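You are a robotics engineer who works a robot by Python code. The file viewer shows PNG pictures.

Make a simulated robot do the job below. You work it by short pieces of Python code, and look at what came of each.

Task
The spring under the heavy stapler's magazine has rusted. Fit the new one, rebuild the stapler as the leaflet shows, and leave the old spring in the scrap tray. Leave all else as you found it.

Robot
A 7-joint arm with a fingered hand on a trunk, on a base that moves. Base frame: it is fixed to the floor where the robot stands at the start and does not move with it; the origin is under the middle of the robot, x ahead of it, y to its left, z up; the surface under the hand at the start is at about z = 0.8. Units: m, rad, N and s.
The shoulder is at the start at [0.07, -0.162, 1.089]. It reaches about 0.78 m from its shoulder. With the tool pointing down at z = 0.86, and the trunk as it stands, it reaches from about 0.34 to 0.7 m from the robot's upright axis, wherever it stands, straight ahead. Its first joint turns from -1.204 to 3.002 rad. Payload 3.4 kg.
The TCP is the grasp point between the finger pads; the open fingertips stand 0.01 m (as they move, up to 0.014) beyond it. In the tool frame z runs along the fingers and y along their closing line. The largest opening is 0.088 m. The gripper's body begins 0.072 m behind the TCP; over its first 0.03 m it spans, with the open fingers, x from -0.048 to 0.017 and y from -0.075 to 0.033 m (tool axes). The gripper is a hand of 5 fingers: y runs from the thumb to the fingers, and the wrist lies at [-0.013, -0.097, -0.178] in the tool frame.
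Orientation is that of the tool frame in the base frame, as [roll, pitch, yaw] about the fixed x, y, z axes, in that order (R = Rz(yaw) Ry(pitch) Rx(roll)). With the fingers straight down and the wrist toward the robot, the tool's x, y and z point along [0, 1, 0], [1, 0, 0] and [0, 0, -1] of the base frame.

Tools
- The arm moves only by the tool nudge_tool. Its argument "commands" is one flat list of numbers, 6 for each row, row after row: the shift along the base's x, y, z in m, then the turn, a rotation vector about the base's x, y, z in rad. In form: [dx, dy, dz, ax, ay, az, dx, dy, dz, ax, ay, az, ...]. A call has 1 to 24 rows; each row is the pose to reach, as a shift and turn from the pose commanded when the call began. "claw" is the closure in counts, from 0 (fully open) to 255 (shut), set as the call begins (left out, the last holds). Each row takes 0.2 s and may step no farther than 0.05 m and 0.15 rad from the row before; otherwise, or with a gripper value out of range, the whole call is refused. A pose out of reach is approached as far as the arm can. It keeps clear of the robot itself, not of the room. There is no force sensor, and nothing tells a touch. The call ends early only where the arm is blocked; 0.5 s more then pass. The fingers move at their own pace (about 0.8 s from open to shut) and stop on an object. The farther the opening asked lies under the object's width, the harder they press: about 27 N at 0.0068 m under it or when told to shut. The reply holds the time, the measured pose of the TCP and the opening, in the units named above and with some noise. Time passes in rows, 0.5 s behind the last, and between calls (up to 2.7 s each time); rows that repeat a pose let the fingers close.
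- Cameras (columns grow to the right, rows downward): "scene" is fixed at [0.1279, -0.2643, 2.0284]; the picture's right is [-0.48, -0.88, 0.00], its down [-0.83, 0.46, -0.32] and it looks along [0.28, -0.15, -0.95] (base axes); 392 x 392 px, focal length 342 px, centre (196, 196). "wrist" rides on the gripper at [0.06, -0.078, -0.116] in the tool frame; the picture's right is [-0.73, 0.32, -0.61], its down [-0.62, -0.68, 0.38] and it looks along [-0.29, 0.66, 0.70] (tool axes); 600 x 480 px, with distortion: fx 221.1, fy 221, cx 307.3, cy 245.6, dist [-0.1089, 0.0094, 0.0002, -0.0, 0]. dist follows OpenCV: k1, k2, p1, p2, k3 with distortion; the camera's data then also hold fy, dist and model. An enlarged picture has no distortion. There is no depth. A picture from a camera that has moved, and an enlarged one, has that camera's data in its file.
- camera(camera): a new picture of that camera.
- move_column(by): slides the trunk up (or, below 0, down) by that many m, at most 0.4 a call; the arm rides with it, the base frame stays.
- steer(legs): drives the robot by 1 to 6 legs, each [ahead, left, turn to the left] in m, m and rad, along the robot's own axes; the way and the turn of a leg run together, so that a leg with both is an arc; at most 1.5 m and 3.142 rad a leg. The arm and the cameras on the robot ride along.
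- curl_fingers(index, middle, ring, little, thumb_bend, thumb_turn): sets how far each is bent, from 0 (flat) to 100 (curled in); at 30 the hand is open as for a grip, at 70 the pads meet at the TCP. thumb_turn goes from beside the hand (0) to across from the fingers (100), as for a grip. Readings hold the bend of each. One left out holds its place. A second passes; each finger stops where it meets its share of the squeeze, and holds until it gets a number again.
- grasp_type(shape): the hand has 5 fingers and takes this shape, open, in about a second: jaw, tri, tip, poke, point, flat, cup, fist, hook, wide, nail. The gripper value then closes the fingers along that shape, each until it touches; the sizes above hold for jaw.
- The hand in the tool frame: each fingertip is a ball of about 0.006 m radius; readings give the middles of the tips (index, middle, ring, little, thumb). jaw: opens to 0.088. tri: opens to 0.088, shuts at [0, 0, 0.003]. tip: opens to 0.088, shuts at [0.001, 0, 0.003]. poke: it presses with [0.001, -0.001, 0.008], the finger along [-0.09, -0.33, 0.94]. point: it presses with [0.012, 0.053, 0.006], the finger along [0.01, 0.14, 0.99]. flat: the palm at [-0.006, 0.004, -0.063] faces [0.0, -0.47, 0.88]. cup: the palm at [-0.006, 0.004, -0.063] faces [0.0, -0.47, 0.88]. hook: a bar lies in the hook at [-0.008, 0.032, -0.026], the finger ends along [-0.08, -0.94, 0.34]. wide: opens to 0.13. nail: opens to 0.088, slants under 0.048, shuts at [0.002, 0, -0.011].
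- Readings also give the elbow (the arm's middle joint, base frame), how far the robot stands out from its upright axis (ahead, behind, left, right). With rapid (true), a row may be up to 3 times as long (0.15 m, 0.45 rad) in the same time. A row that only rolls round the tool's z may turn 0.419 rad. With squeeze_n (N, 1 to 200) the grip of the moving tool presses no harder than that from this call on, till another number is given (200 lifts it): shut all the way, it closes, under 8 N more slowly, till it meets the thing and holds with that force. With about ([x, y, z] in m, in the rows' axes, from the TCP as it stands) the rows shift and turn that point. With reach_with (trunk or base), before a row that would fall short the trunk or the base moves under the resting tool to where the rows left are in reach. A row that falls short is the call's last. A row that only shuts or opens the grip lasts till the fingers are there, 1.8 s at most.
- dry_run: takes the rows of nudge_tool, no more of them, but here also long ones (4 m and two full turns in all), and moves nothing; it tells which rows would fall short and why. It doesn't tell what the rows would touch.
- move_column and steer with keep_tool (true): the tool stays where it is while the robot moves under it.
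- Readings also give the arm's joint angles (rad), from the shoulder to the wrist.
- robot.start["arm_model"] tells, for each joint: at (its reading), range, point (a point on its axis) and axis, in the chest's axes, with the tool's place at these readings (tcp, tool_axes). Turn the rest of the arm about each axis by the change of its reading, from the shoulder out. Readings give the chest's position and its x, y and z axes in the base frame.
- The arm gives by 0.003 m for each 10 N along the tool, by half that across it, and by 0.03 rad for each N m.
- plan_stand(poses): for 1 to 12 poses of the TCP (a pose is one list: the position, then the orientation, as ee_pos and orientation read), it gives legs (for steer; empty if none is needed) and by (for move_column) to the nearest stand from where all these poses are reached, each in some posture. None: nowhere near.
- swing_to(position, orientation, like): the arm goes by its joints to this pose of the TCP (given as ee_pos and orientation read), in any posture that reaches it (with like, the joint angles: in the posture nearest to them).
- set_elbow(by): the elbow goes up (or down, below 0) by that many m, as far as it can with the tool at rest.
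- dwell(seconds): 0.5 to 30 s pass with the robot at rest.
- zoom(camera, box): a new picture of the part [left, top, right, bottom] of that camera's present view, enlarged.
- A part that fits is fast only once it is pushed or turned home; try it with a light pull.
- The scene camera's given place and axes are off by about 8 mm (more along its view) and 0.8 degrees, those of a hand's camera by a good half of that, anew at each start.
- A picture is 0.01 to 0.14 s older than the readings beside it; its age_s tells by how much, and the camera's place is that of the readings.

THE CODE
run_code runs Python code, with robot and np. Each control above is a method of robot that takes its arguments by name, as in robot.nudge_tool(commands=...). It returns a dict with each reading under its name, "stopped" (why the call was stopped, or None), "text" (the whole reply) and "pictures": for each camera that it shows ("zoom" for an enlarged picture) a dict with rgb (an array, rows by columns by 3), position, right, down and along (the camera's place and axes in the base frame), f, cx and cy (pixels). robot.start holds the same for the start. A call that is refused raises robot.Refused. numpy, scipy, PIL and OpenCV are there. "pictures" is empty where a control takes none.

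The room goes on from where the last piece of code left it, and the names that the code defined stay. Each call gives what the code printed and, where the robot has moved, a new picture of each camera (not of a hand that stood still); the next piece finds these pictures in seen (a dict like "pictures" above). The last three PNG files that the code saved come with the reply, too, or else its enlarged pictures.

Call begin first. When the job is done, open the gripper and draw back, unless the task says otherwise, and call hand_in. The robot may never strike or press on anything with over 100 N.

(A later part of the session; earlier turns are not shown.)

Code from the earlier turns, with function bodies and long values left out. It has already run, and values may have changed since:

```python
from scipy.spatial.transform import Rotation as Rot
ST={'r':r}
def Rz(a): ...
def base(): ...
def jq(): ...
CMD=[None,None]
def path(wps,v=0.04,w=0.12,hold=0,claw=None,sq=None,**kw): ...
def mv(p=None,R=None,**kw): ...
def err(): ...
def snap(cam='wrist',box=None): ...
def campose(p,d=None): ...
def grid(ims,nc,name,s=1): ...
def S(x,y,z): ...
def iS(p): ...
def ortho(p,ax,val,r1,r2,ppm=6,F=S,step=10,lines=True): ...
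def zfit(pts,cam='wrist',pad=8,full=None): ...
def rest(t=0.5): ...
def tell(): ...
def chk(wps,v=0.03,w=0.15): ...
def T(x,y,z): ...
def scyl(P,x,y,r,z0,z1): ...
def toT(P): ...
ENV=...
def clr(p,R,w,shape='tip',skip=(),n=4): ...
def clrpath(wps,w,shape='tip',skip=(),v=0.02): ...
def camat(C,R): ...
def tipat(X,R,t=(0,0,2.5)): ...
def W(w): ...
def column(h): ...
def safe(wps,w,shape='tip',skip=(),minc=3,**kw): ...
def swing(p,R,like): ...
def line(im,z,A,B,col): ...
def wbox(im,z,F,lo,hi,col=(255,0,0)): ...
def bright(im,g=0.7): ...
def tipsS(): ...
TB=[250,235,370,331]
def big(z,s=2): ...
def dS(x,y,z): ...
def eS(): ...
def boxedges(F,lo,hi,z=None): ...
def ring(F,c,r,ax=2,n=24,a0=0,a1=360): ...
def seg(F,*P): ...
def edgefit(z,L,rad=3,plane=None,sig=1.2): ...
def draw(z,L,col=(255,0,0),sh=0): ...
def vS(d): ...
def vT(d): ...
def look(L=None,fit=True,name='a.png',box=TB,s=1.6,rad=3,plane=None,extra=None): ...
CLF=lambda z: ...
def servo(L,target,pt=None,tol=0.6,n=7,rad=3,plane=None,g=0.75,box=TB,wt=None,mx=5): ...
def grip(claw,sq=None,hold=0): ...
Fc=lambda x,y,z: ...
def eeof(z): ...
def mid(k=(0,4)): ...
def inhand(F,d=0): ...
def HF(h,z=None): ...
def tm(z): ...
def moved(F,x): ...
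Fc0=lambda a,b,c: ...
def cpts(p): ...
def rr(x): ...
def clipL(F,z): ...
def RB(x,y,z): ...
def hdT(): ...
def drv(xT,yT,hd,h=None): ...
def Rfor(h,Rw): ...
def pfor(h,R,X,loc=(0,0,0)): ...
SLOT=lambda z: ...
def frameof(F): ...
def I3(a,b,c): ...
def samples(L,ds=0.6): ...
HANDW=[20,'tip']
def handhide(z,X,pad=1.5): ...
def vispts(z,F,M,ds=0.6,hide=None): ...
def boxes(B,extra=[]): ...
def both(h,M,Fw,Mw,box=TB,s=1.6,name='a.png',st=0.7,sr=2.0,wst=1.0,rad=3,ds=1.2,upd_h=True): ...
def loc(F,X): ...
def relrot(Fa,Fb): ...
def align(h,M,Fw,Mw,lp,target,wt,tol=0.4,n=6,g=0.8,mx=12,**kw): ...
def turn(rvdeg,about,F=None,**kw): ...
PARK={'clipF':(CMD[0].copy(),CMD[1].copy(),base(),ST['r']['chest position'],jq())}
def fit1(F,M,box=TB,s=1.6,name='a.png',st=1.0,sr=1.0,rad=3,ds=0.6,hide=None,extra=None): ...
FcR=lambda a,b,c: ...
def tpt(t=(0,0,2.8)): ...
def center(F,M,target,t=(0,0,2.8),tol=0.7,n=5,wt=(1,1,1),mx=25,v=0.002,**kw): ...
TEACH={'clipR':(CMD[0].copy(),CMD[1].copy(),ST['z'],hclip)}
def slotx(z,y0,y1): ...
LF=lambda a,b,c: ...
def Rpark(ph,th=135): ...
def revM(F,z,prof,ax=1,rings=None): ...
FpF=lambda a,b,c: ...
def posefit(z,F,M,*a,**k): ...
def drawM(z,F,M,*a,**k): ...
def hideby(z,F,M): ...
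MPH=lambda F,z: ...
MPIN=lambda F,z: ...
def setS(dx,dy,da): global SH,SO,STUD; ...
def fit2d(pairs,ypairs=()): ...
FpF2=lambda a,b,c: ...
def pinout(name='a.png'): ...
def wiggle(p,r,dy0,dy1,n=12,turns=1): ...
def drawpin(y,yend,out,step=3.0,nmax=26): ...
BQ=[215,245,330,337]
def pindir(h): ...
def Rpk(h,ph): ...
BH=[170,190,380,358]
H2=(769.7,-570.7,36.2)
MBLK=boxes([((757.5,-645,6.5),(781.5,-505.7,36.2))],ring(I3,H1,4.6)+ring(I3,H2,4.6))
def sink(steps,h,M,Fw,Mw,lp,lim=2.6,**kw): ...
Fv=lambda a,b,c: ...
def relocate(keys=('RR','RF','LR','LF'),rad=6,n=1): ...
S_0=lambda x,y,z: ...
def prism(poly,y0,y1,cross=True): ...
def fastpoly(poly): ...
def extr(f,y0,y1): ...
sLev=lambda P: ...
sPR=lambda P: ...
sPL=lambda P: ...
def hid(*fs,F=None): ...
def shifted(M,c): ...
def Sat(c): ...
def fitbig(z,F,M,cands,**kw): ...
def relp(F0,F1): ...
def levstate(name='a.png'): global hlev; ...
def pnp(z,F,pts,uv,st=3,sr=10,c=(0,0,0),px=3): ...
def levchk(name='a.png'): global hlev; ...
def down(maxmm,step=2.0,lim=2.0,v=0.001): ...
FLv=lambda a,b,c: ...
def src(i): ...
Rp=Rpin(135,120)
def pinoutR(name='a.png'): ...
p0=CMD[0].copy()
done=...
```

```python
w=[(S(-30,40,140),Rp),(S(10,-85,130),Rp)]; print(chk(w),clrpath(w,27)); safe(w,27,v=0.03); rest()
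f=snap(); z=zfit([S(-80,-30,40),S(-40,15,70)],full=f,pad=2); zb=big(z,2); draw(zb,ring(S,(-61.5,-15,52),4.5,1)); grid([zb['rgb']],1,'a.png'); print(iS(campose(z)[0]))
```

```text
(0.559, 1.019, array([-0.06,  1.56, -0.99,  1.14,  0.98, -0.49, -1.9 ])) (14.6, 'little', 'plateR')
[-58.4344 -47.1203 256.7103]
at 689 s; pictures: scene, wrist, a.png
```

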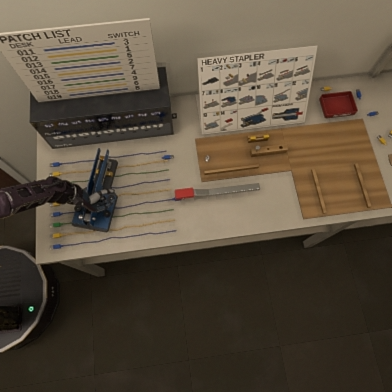

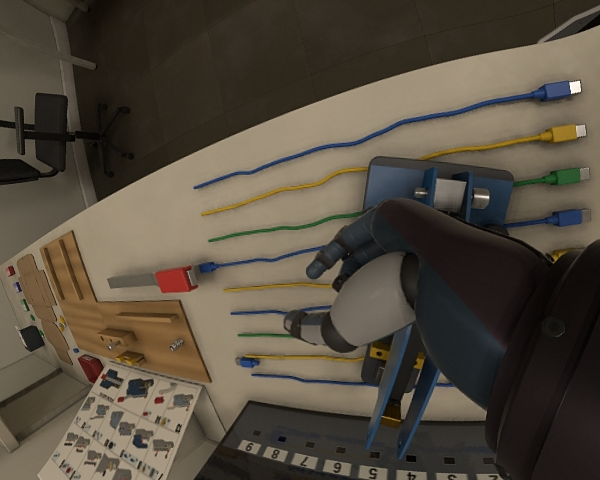

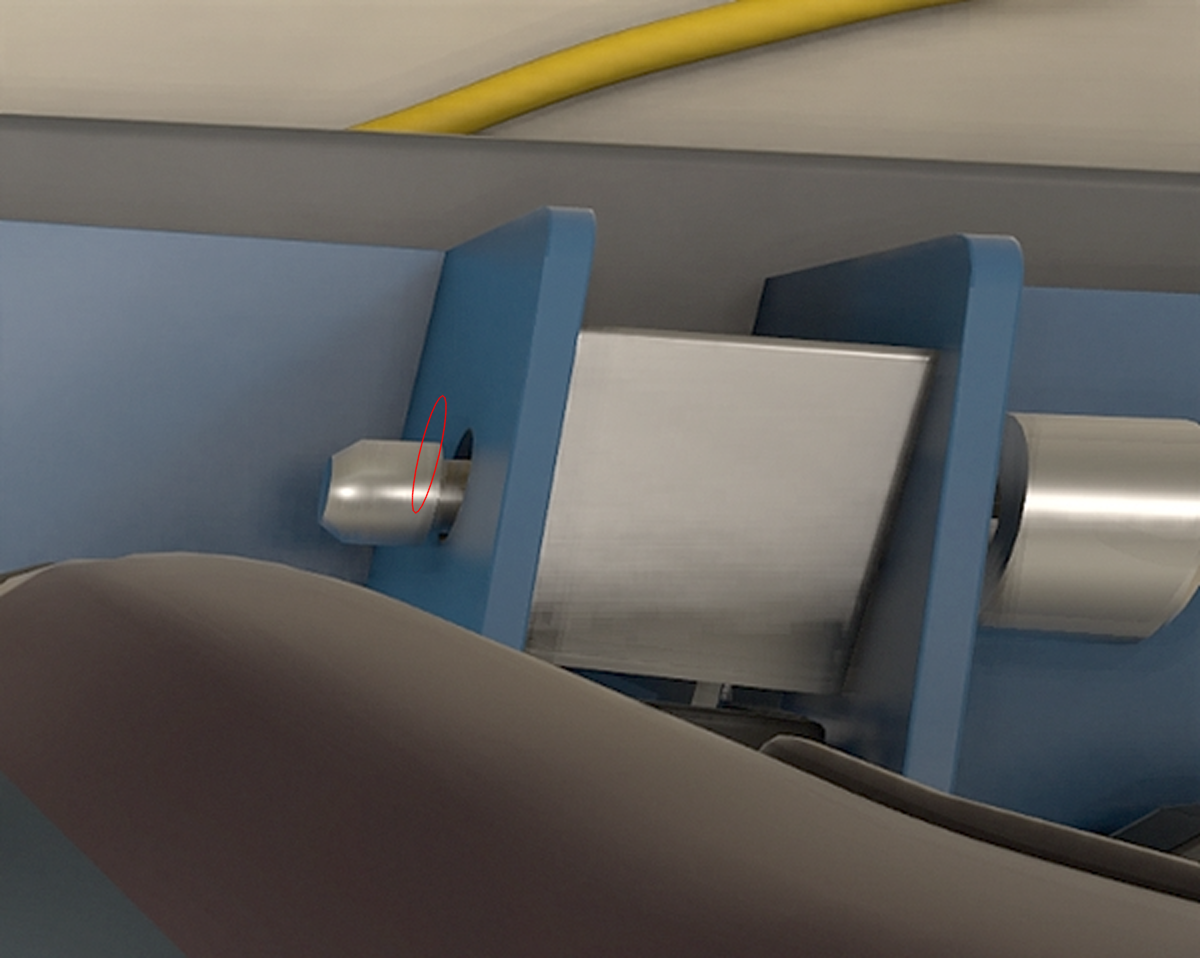

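```python
zA=z
w=[(S(-170,-85,130),Rp),(S(-190,-80,60),Rp)]; print(chk(w),clrpath(w,27)); safe(w,27,v=0.03); rest()
f=snap(); z=zfit([S(-70,-30,45),S(-55,15,60)],full=f,pad=0); zb=big(z,2); draw(zb,ring(S,(-61.5,-15,52),4.5,1)); grid([zb['rgb']],1,'a.png'); print(iS(campose(z)[0]))
```

```text
(0.833, 0.958, array([-0.21,  1.5 , -1.58,  1.35, -0.36, -0.52, -0.2 ])) (20.4, 'little', 'plateR')
[-260.5389  -42.2204  185.2075]
at 691 s; pictures: scene, wrist, a.png
```

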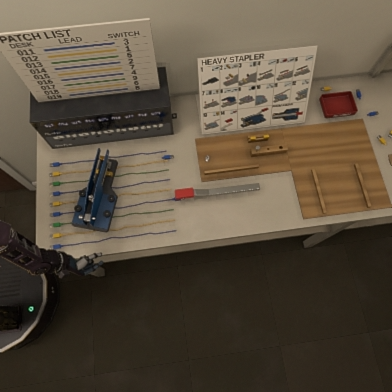

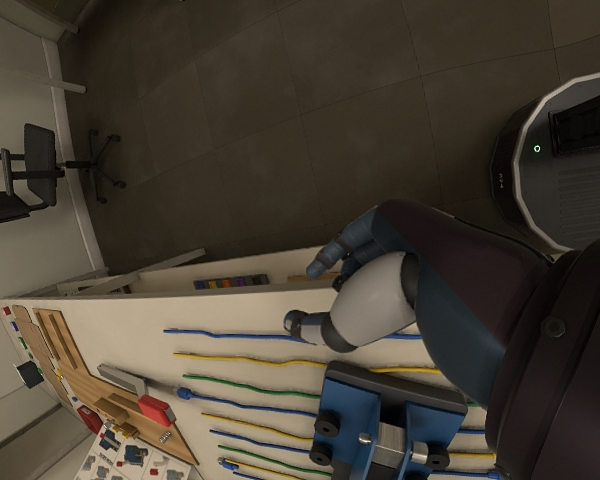

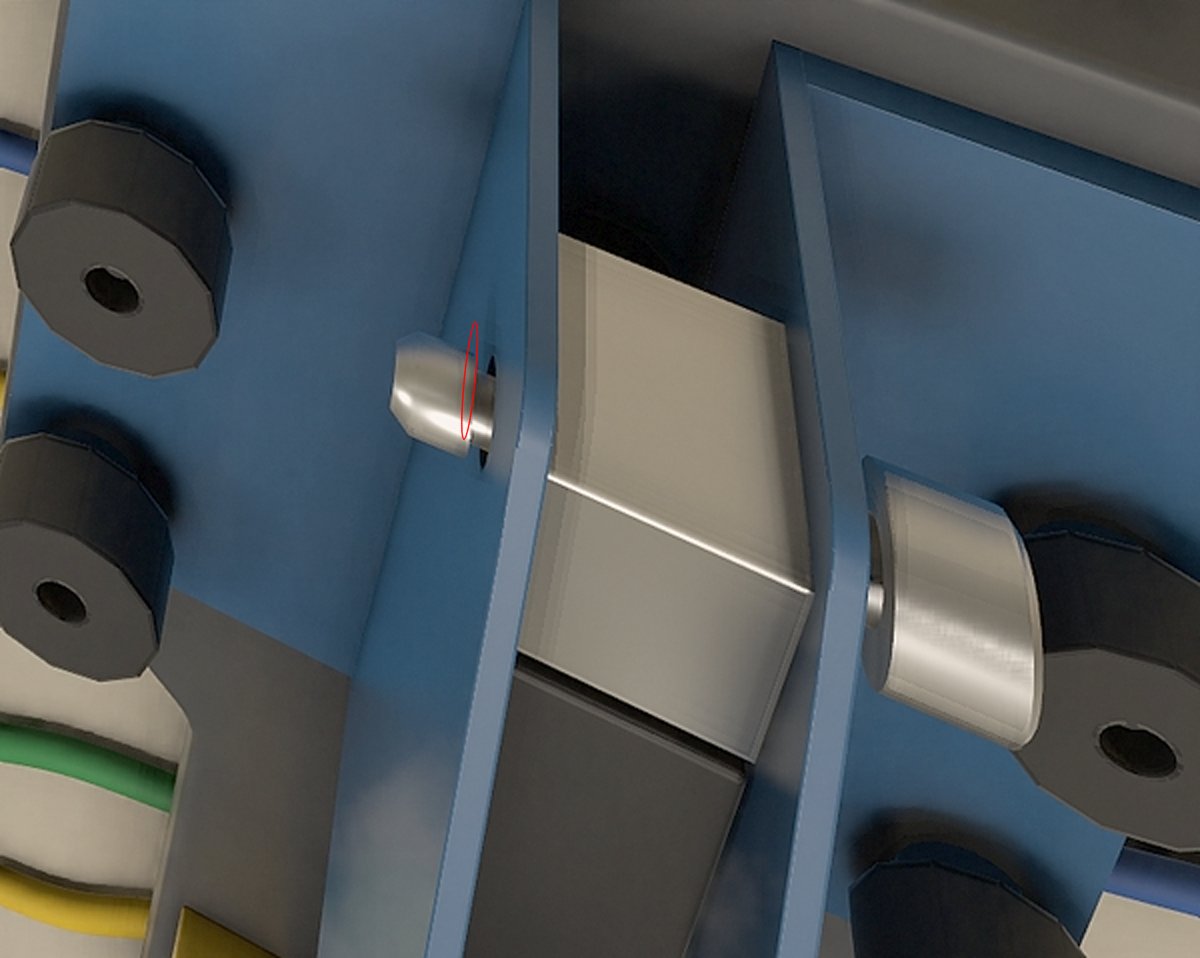

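```python
safe([(S(-170,-70,130),Rp),(S(-90,50,140),Rp),(tipat(S(-61.5,50,56),Rp),Rp)],27,v=0.03); rest()
Fp2=lambda a,b,c:S(-60.5+a,27.5+b,52+c)
Fh=center(Fp2,MPH,(0,7,0),n=2,box=TB,sr=0.5,st=0.7,mx=30); Fh=center(Fp2,MPH,(0,0.3,0),box=TB,sr=0.5,st=0.7,tol=0.6); hpin=inhand(Fh)
grip(255,sq=22); HANDW[0]=14; Fh=fit1(Fp2,MPH,box=TB,name=None,sr=0.5,st=0.7); hpin=inhand(Fh); print(loc(Fh,tpt()))
y=pinoutR(None); p0=CMD[0]+dS(0,27.1-y,0); done=False
for ang in (-35,-15,-55,-75,5):
    dx,dz=4*np.cos(np.radians(ang)),4*np.sin(np.radians(ang))
    path([(p0+dS(0,1.2,0),None),(p0+dS(dx,1.6,dz),None),(p0+dS(dx*.5,2.6,dz*.5),None)],v=0.0006); print(ang); y2=pinoutR()
    if y2>28.2: done=True; break
    mv(p0+dS(0,-0.5,0),v=0.002)
print(done)
```

```text
c 0 [ 1.3 21.   5.1] [ 0.2  0.4  0.1 -0.3 -0.   1.3]
  c 1 [-0.2  9.7 -0.3] [-0.8 -0.8  0.3 -0.2  0.   1.4]
  c 0 [-0.2  9.7 -0.3] [-0.8 -0.7  0.3 -0.2  0.   1.4]
  c 1 [-0.5  0.4  0.7] [-0.7  0.2  0.  -0.2 -0.   1.4]
  c 2 [0.1 0.3 0.2] [-1.6 -0.1  0.  -0.2  0.   1.4]
grip 0.0105 [66.0, 96.0, 97.0, 99.0, 65.0, 100.0] [[0.0012, 0.0116, 0.0036], [-0.0071, -0.003, -0.0441], [-0.0004, -0.011, 0.0019]]
[0.3974 0.1109 1.114 ]
   head [-60.5  26.1  51.4] slip [-0.2  0.1  0.2] body [-1.5  1.5] err [-0.7  0.9  1.5]
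-35
   head [-60.1  27.6  51.4] slip [-0.5 -0.6  0.5] body [0.7 0.6] err [-1.4 -0.7  2. ]
-15
   head [-58.9  26.2  49.6] slip [-0.4 -0.6  0.3] body [-0.8  2.2] err [-0.6 -1.9  0.9]
-55
   head [-60.1  26.8  50.5] slip [-0.3 -0.7  0.5] body [-0.5  2.2] err [-2.5 -1.8  2.7]
-75
   head [-60.1  27.   50.5] slip [ 0.1 -0.8  0.8] body [-0.3  0.7] err [-1.8 -0.8  1.6]
5
   head [-59.8  28.4  51.5] slip [-0.2 -0.5  0.8] body [-0.8  1.4] err [-1.4 -0.5  0.5]
True
at 718 s; pictures: scene, wrist, a.png
```

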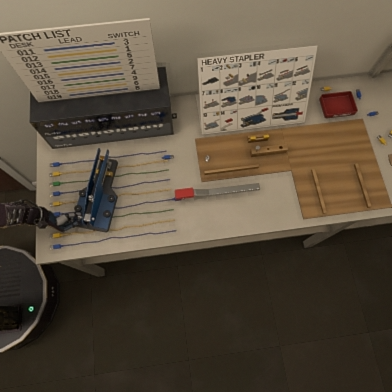

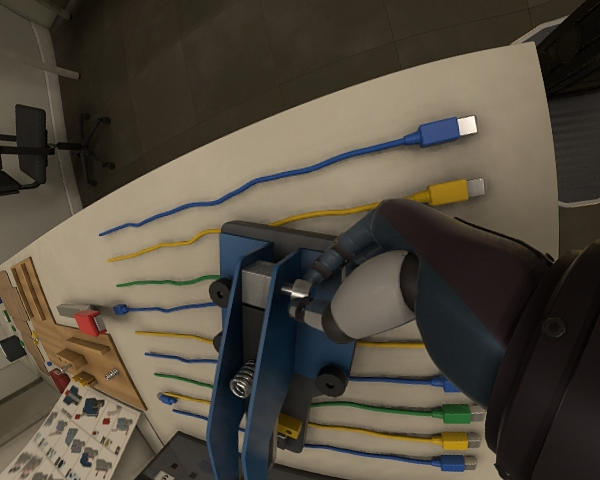

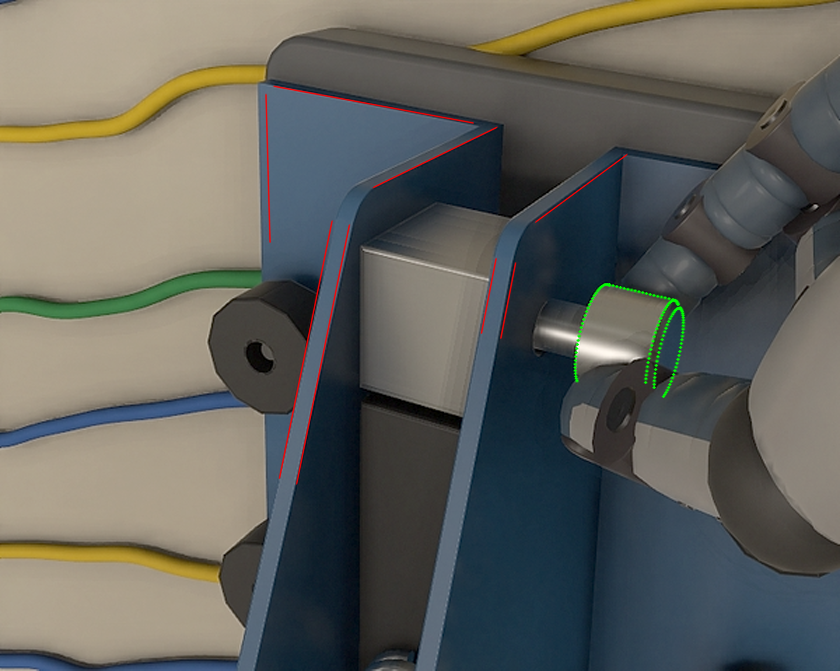

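```python
mv(CMD[0]+dS(-0.5,2,0),v=0.001); y=pinoutR()
if y>29.3:
    mv(CMD[0]+dS(-0.7,0,0),v=0.001); print(drawpin(y,52,pinoutR))
```

```text
head [-60.   29.8  50. ] slip [-0.  -0.4  0.7] body [-0.  2.] err [-1.2 -0.6  0.3]
   head [-60.7  33.5  51.1] slip [ 0.1 -0.4  0.7] body [-0.2  0.8] err [-1.9 -0.3  1.7]
   head [-61.2  37.5  51.9] slip [ 0.1 -0.3  0.6] body [0.8 1.5] err [-1.8 -0.7  0.6]
   head [-60.8  42.6  51.3] slip [-0.2 -0.2  0.7] body [-0.2  1.7] err [-1.3  0.3  0. ]
   head [-61.2  47.2  51.8] slip [-0.2 -0.2  0.7] body [1.  1.1] err [-1.4 -0.6  0.2]
   head [-61.1  50.   50.9] slip [-0.1 -0.2  0.7] body [-0.2  0.8] err [-2.   0.3  0.7]
   head [-60.5  53.2  50.6] slip [-0.1 -0.2  0.5] body [-0.7  1.1] err [-1.5  0.2 -1. ]
True
at 730 s; pictures: scene, wrist, a.png
```

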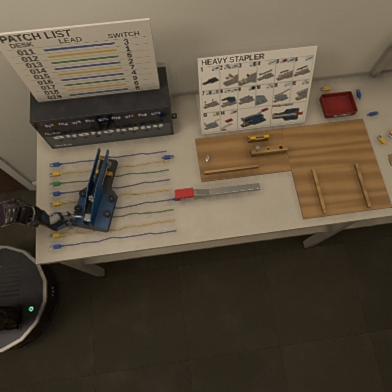

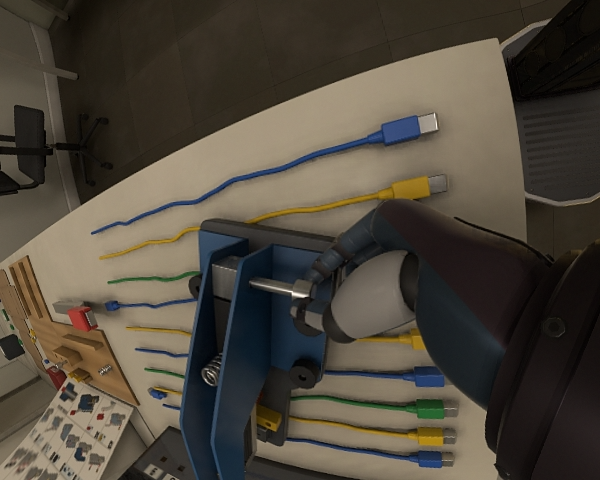

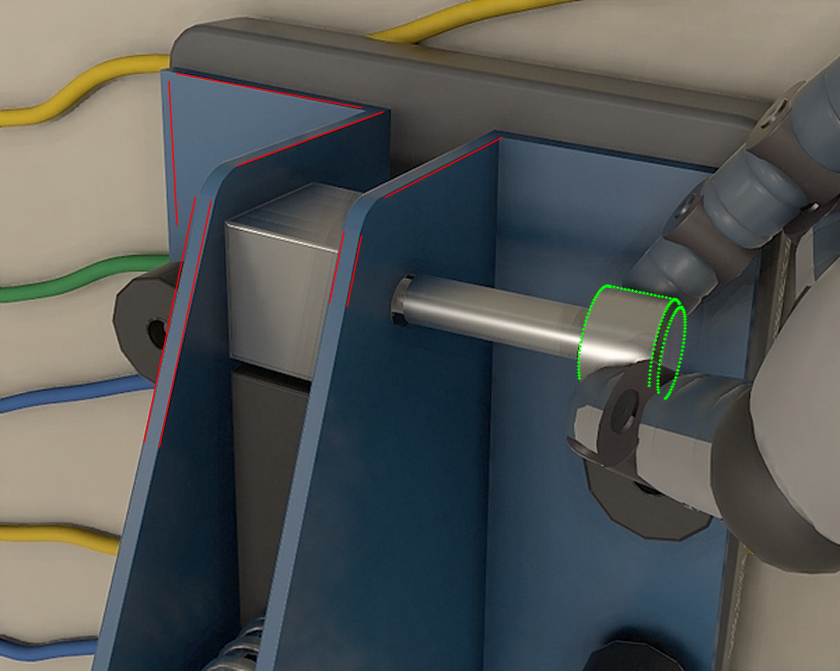

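```python
mv(CMD[0]+dS(0,0,1.0),v=0.001); y=pinoutR(None); print(drawpin(y,68,pinoutR))
```

```text
head [-60.1  53.4  51.9] slip [-0.1 -0.2  0.6] body [-0.3  2.1] err [-1.2  0.1 -0.4]
   head [-61.3  56.8  51.9] slip [-0.2 -0.1  0.7] body [0.8 1.7] err [-1.9 -0.4  0.6]
   head [-60.4  57.7  51.4] slip [-0.2 -0.1  0.7] body [0.1 2.1] err [-1.1 -0.9  0.6]
  held back
   head [-60.7  60.4  52. ] slip [-0.3 -0.2  0.7] body [-0.7  1.4] err [-0.4  0.3  0.4]
   head [-60.2  61.5  50.5] slip [-0.3 -0.2  0.7] body [-0.1  2.6] err [-1.5 -1.  -0.2]
  held back
   head [-61.3  66.   53. ] slip [-0.4 -0.1  0.8] body [0.8 1.1] err [-1.1  1.5  0.8]
   head [-60.1  67.4  52. ] slip [-0.1  0.1  0.5] body [-0.2  0.6] err [-0.8 -0.9  0.1]
   head [-60.2  70.9  50.5] slip [-0.2  0.2 -0.1] body [-0.7  1.7] err [-0.3  0.4  0.2]
True
at 749 s; pictures: scene, wrist, a.png
```

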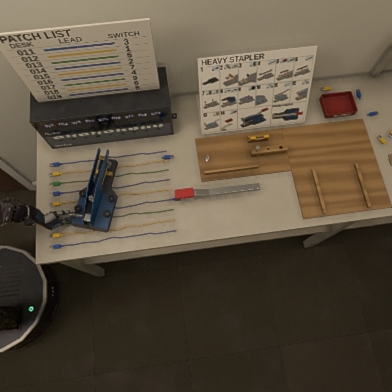

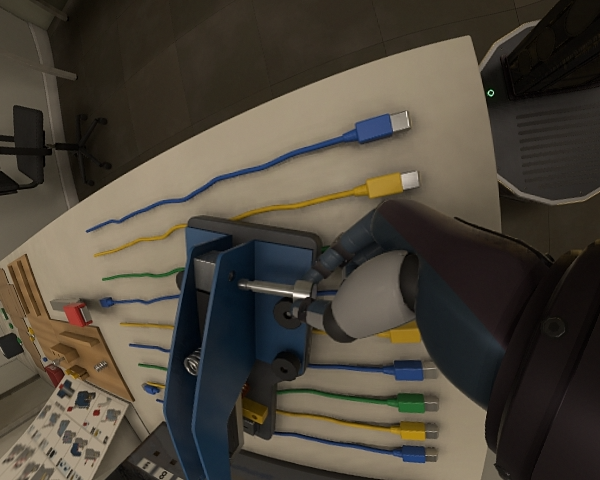

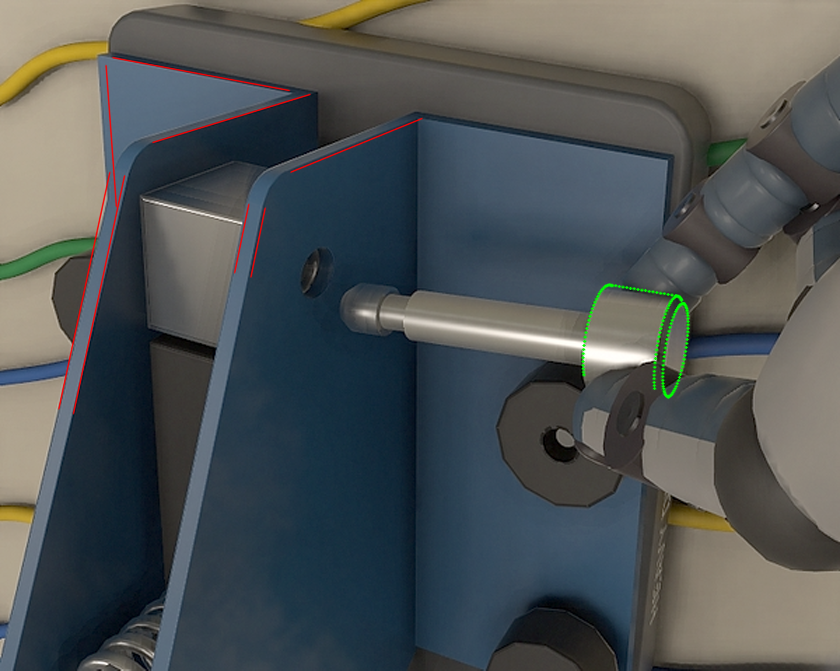

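```python
z=snap('wrist',BQ);ST['z']=z;TEACH['pinRout']=(z,CMD[0].copy(),CMD[1].copy())
F0=HF(hpin,z)
Fh=fitbig(z,F0,MPIN,[(0,0,0,a,0,b) for a in (0,5,10) for b in (0,4,8)],st=0.5,sr=3,rad=1.0); print(relp(F0,Fh),relp(lambda a,b,c:S(a,b,c),Fh))
zb=big(z,2); drawM(zb,Fh,MPIN); grid([zb['rgb']],1,'a.png'); print(iS(Fh(0,0,0)),iS(Fh(0,-49.5,0)),loc(Fh,tpt()),ST['r']['grip_width'])
```

```text
(array([0.5, 0.4, 0.1]), array([-0.9, -0.7,  4.3])) (array([-60.2,  72.8,  50.7]), array([-1.3, -0.7,  5.1]))
[-60.1877  72.7594  50.6699] [-55.789   23.4694  51.8534] [-0.0851 -0.2599  1.0042] 0.0089
at 749 s; pictures: a.png
```

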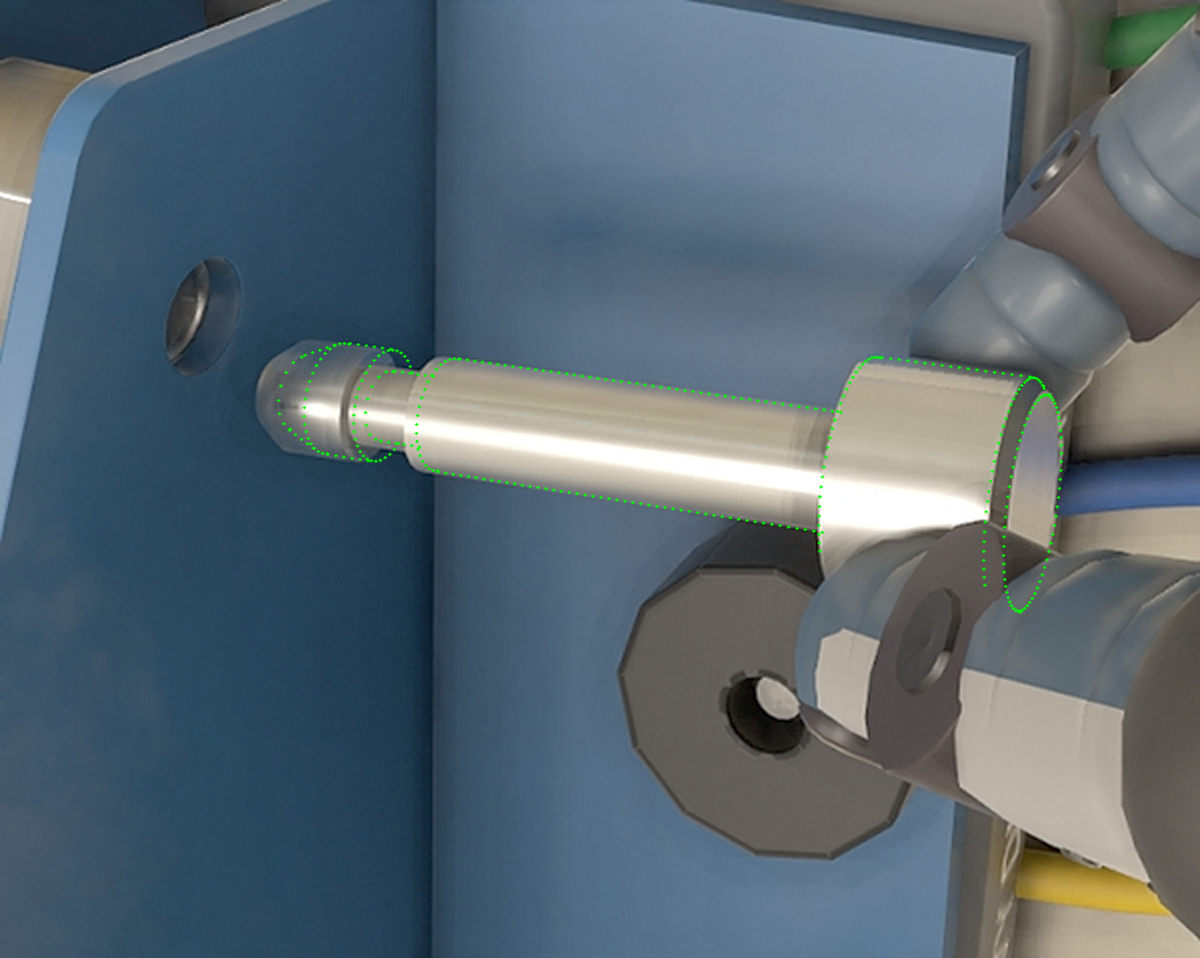

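```python
Fh=fitbig(z,Fh,MPIN,[(0,0,0,a,0,b) for a in (-9,-6,-3,0,3) for b in (-2,0,2)],st=0.5,sr=3,rad=0.8); print(relp(F0,Fh),relp(lambda a,b,c:S(a,b,c),Fh))
zb=big(z,2); drawM(zb,Fh,MPIN); grid([zb['rgb']],1,'a.png'); print(iS(Fh(0,0,0)),iS(Fh(0,-49.5,0)),loc(Fh,tpt()),ST['r']['grip_width']); hpin=inhand(Fh)
safe([(tipat(S(-61,85,70),Rp),Rp),(tipat(S(-61,100,190),Rp),Rp),(RB(0.10,-0.56,1.05),Rp)],16,v=0.03)
drv(0.15,0.76,0)
Rrel=Rz(np.radians(-25))@Rpk(hpin,60)
w=[(RB(0.36,-0.48,1.04),Rrel)]; print(chk(w),jq(),ST['r']['grip_width'])
```

```text
(array([-0. ,  0.4,  0.7]), array([-2.9, -0.7,  3.6])) (array([-60.7,  72.8,  51.3]), array([-3.3, -0.7,  4.4]))
[-60.6649  72.7772  51.2812] [-56.8532  23.508   54.1573] [ 0.3849 -0.3141  0.3763] 0.0089
base [ 0.4211  0.6529 -0.386 ] T [0.1504 0.7622]
(0.171, 1.14, array([ 1.57,  1.97, -2.07,  2.06,  0.35, -0.23,  0.15])) [ 0.154  2.176 -1.557  2.361  0.176 -0.838 -0.859] 0.0096
at 754 s; pictures: scene, wrist, a.png
```

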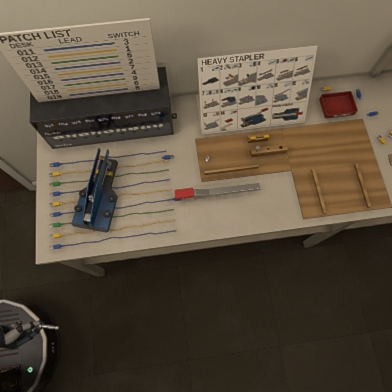

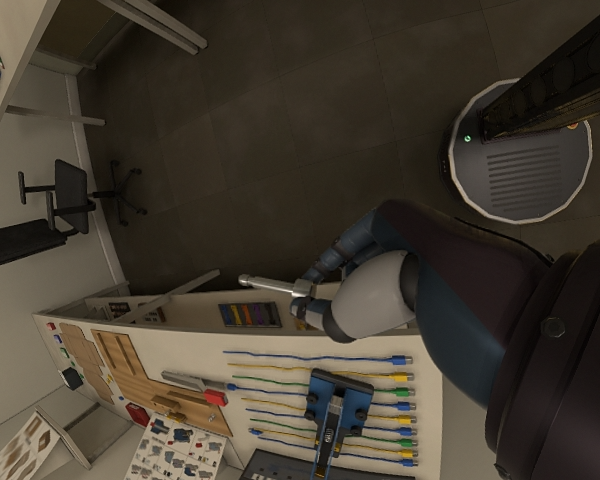

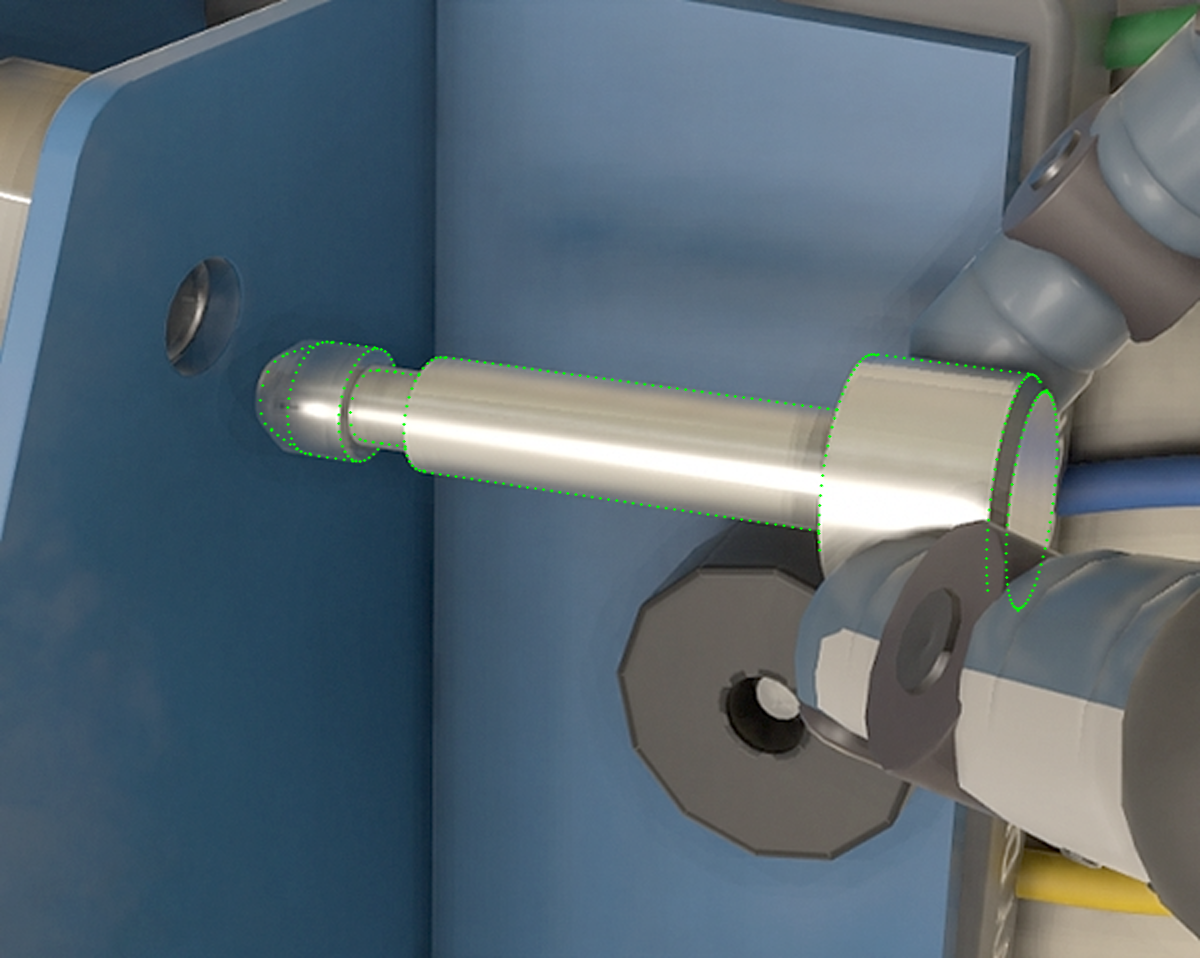

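```python
ENV['pinF']=lambda P:scyl(toT(P),769.5,-525.5,8,30,62)
safe(w,16,v=0.03)
drv(0.175,-0.345,25,1.24); print(jq())
Rk=Rpk(hpin,60)
pk_=pfor(hpin,Rk,T(*H2),(0,-49.5,0)); w=[(pk_+[0,0,0.08],Rk),(pk_+[0,0,0.012],Rk)]; print(chk(w+[(pk_-[0,0,0.03],Rk)]),clr(pk_-[0,0,0.03],Rk,27)); safe(w,16); rest(); tell()
h2,Fh,Ff=both(hpin,MPIN,T,MBLK,box=BH,s=2,st=0.4,sr=1.5); print(ST['fit'],loc(Ff,Fh(0,-49.5,0)),loc(Ff,Fh(0,0,0)))
```

```text
base [ 0.04   -0.3848  0.051 ] T [ 0.1792 -0.3429]
[ 1.48   1.997 -1.927  2.105  0.548 -0.251 -0.002]
(0.295, 0.958, array([ 0.64,  1.33, -1.57,  1.55, -0.91, -0.47,  1.57])) [(4.2, 'index', 'pinF'), (12.6, 'thumb', 'blocks'), (15.0, 'index', 'blocks'), (21.2, 'middle', 'pinF')]
S [ 327.6 -594.4   98. ] err [-1.  -0.2 -1.4] [-0.18  0.1  -0.02] grip 0.0098 q [ 1.508  1.375 -2.485  1.716 -0.798 -0.555  1.6  ]
(array([-0.3, -0.7,  0.1,  2. , -0. , -2.6]), array([ 0.4, -0.3,  1.3, -0.2,  0. ,  0. ])) [ 770.7118 -568.1584   45.1943] [ 770.4969 -570.9572   94.6147]
at 770 s; pictures: scene, wrist, a.png
```

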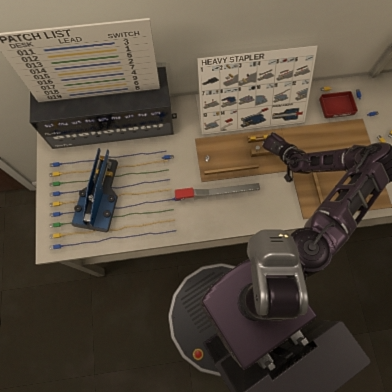

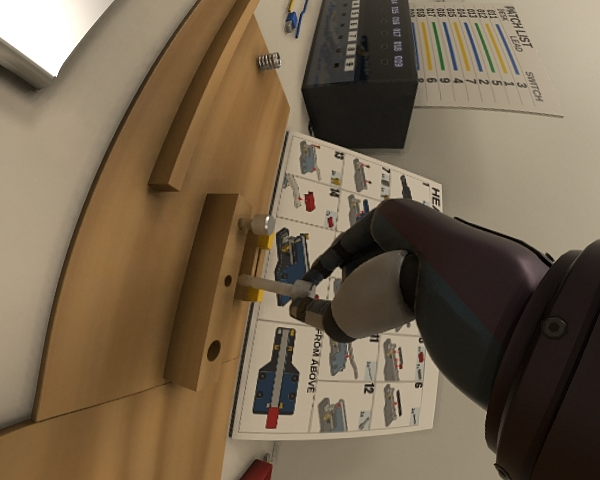

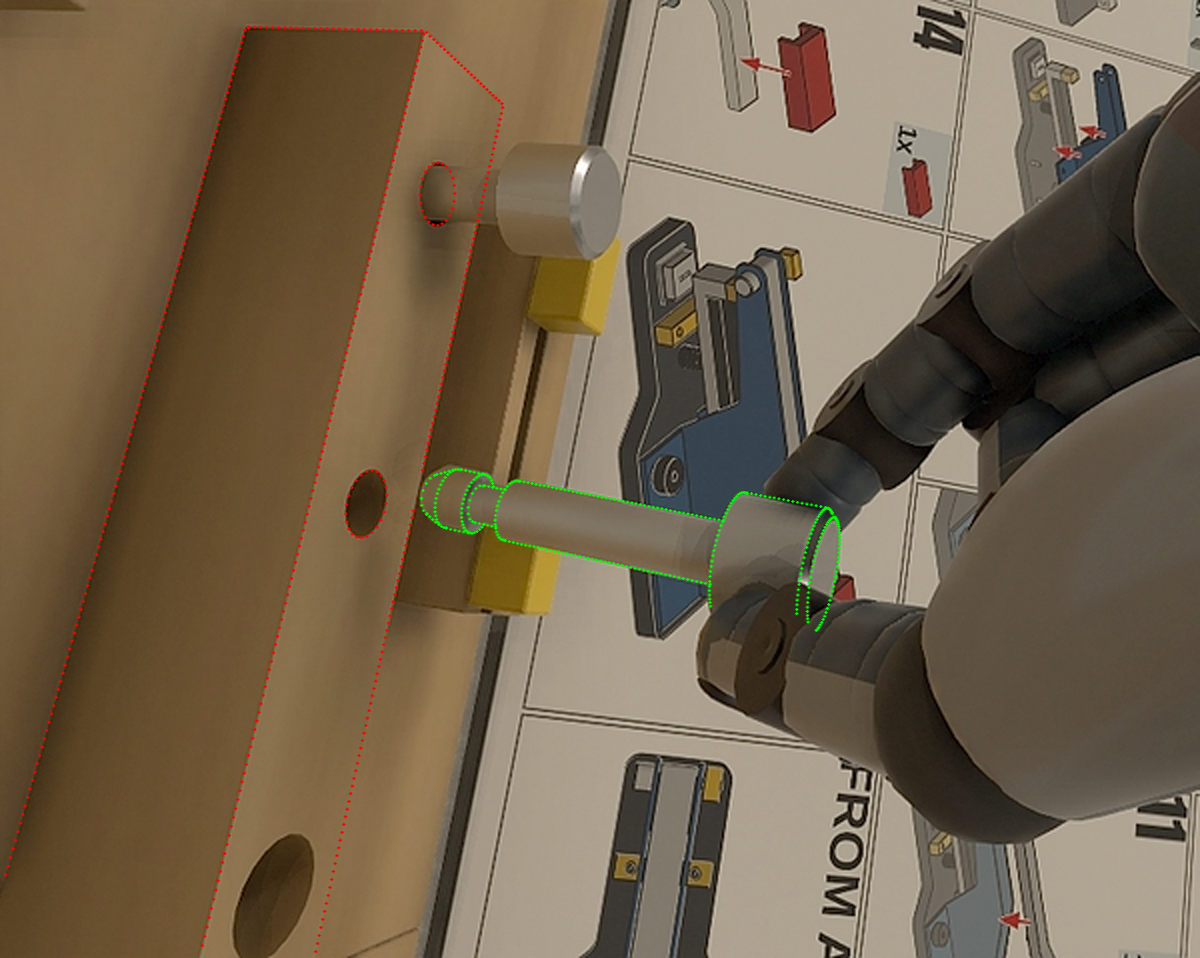

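```python
hpin=h2; Rk=Rpk(hpin,60); mv(pfor(hpin,Rk,T(H2[0],H2[1],44),(0,-49.5,0)),Rk,v=0.003,w=0.02)
align(hpin,MPIN,T,MBLK,(0,-49.5,0),(H2[0],H2[1],39),(1,1,0.3),tol=0.6,n=4,mx=20,box=BH,s=2,st=0.3,sr=1,wst=0.5)
sink([3,3,3,4,4,4,4,3],hpin,MPIN,T,MBLK,(0,-49.5,0),box=BH,st=0.4,sr=1.5,wst=0.5)
```

```text
al 0 at [ 770.9 -572.    43.5] rot [ 80.2 -47.3 -47.3] (array([ 1.1,  1.1,  0.2, -0.1, -0. ,  0.3]), array([-1.2,  0.1,  0.6, -0.2,  0.1,  0. ]))
  al 1 at [ 769.3 -569.3   37.7] rot  
  al 2 at [ 771.  -568.1   38.4] rot  
  al 3 at [ 769.4 -569.9   38.8] rot  
   [ 769.8 -571.3   36.5] [-0.3 -0.5  0.1  2.3  0.  -2.3] [ 0.7 -1.  -1.2]
   [ 769.2 -572.    35.6] [ 0.3  0.7 -0.1 -0.2  0.  -1.6] [1.6 1.2 0.5]
   [ 769.3 -571.1   31.1] [ 0.1  0.5  0.1  1.1  0.  -1.7] [-0.1  0.3 -0.1]
   [ 769.8 -571.2   26.9] [-0.  -0.1  0.1  1.5  0.  -1.3] [ 0.1  1.3 -0.6]
   [ 769.6 -571.8   24. ] [-0.   0.2  0.   0.4  0.1 -1.2] [ 1.4  0.8 -0.6]
   [ 769.5 -571.1   23.9] [ 0.2  1.2  0.  -0.1 -0.  -1. ] [-0.2  2.3  2.2]
   [ 769.7 -571.9   14.4] [-0.1  0.1  0.1  0.   0.  -0.5] [ 0.9  0.5 -0.4]
   [ 769.2 -571.9   12.1] [-0.2  0.2  0.3  0.3  0.  -0.8] [ 0.3  1.4 -1.9]
at 782 s; pictures: scene, wrist, a.png
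```

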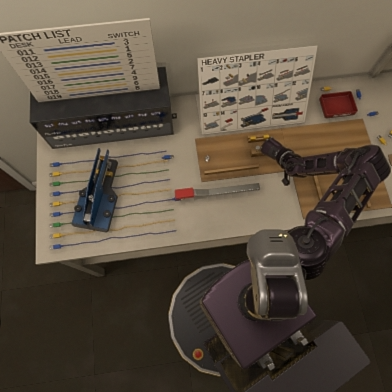

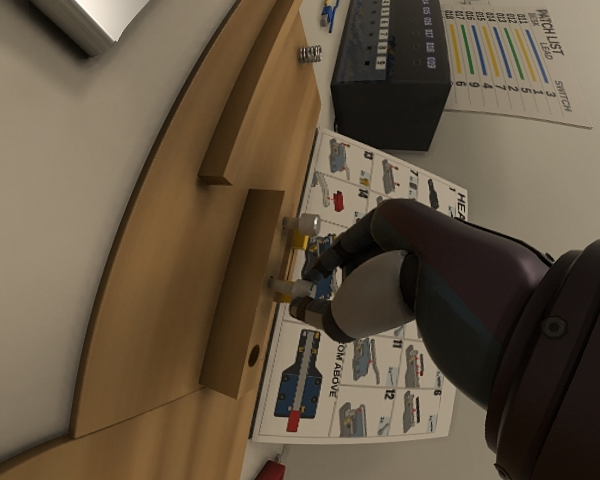

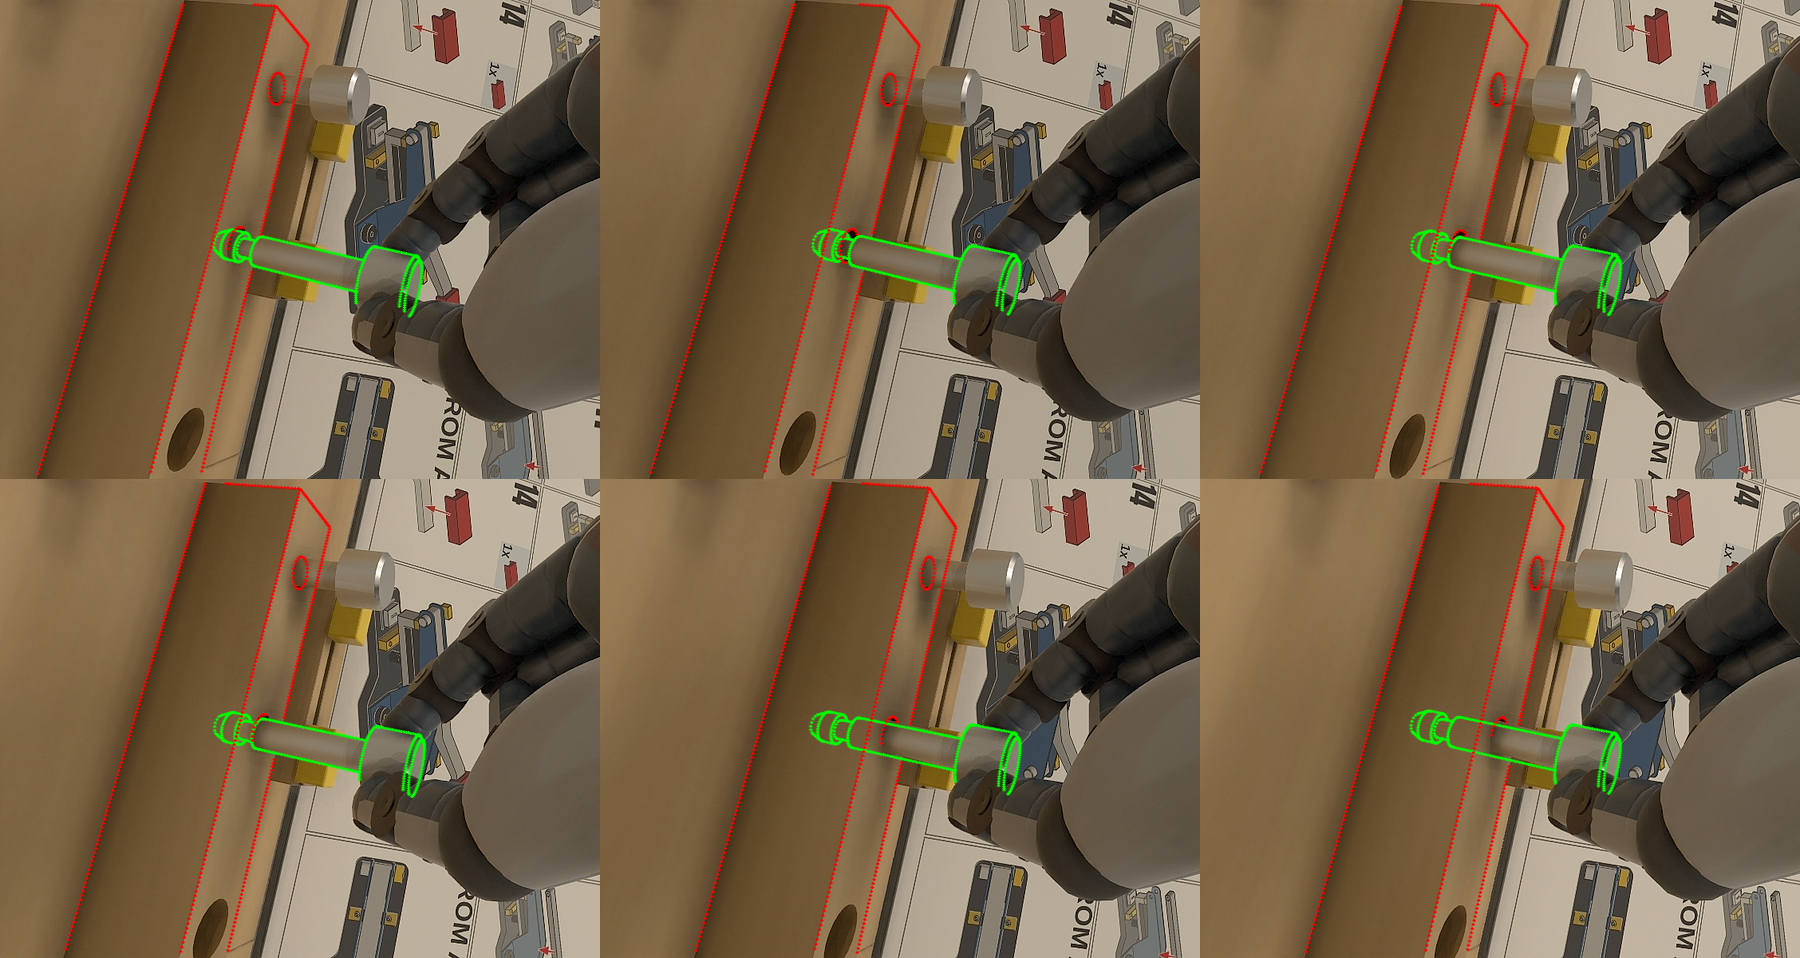

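```python
mv(CMD[0]-[0,0,0.0045],v=0.001); print(vT(err()[0])); PARK['pinR']=(CMD[0].copy(),CMD[1].copy(),base(),ST['r']['chest position'],jq())
grip(W(24),hold=2); mv(CMD[0]+[0,0,0.025],v=0.004); HANDW[0]=24
ENV['pinR']=lambda P:scyl(toT(P),769.7,-570.7,8,30,62)
safe([(CMD[0]+dS(0,0,50),None),(T(740,-480,200),None)],24); rest()
f=snap(); grid([f['rgb']],1,'a.png',2)
```

```text
[ 0.4  1.8 -0.5]
grip 0.0255 [59.0, 93.0, 95.0, 97.0, 58.0, 100.0] [[0.0, 0.018, 0.0026], [-0.0076, -0.0039, -0.0405], [0.0004, -0.0186, 0.0022]]
at 788 s; pictures: scene, wrist, a.png
```

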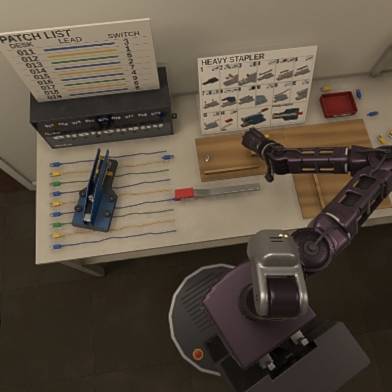

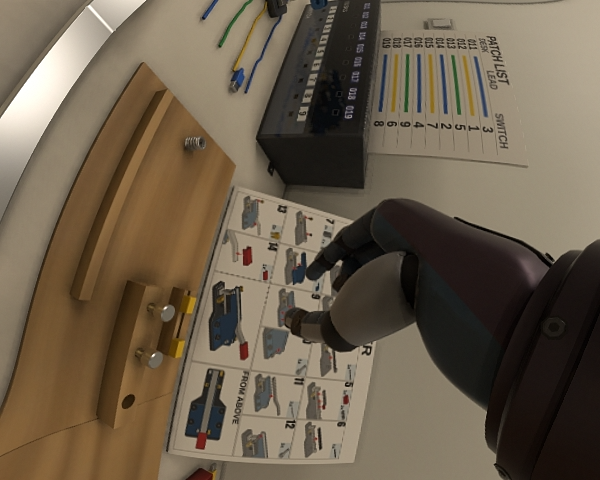

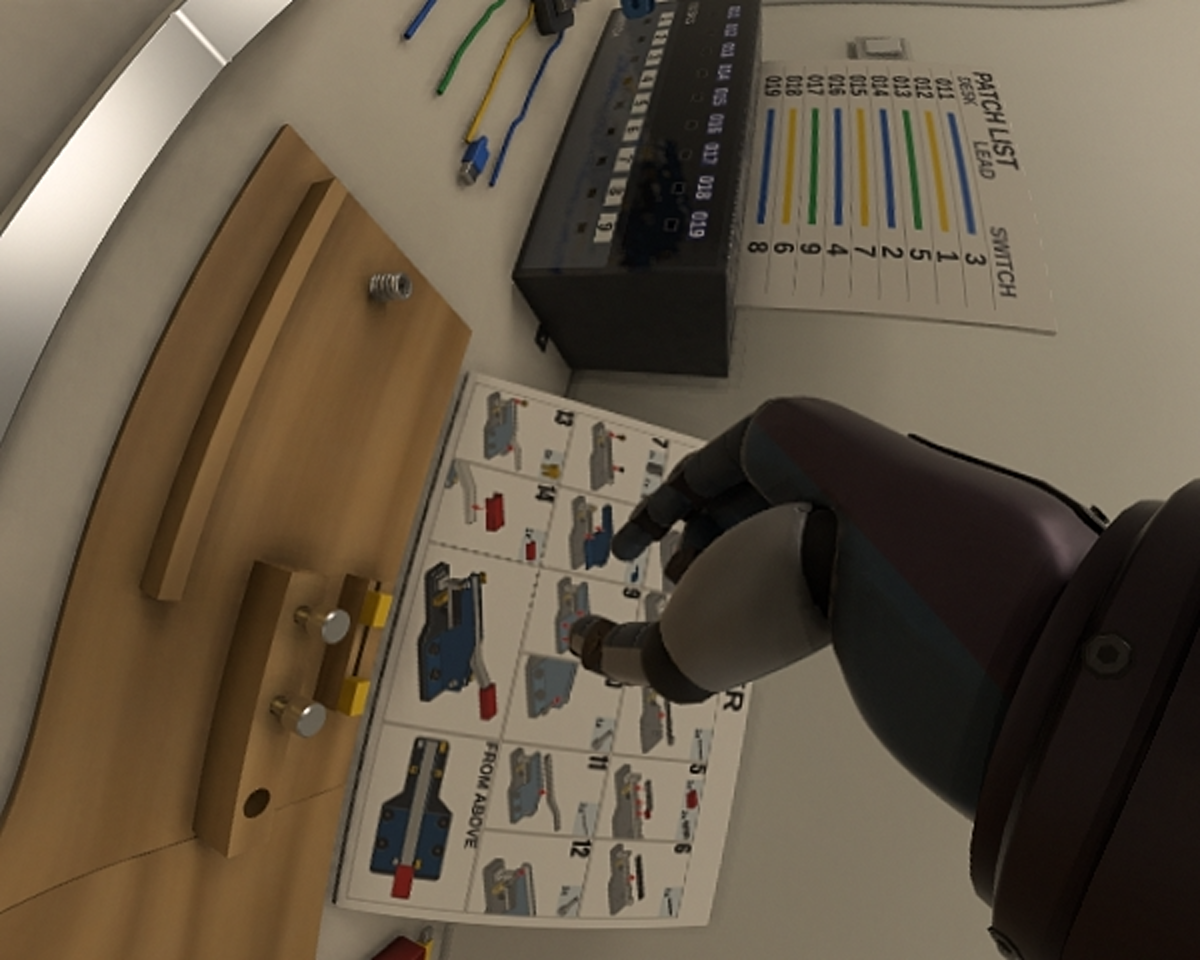

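```python
safe([(T(790,-500,300),None)],24); rest()
cs=1/np.hypot(1,0.52)
FLf=lambda a,b,c:T(862+0.52*b*cs,-290-a,b*cs)
f=snap(); ims=[]
def leaf(a0,a1,b0,b1,ppm=5):
    z=zfit([FLf(a,b,0) for a in (a0,a1) for b in (b0,b1)],full=f,pad=1); return ortho(z,'z',0,(a0,a1),(b0,b1),ppm,FLf,step=1000,lines=False)
grid([leaf(0,480,0,320,2.5)],1,'a.png')
```

```text
at 790 s; pictures: scene, wrist, a.png
```

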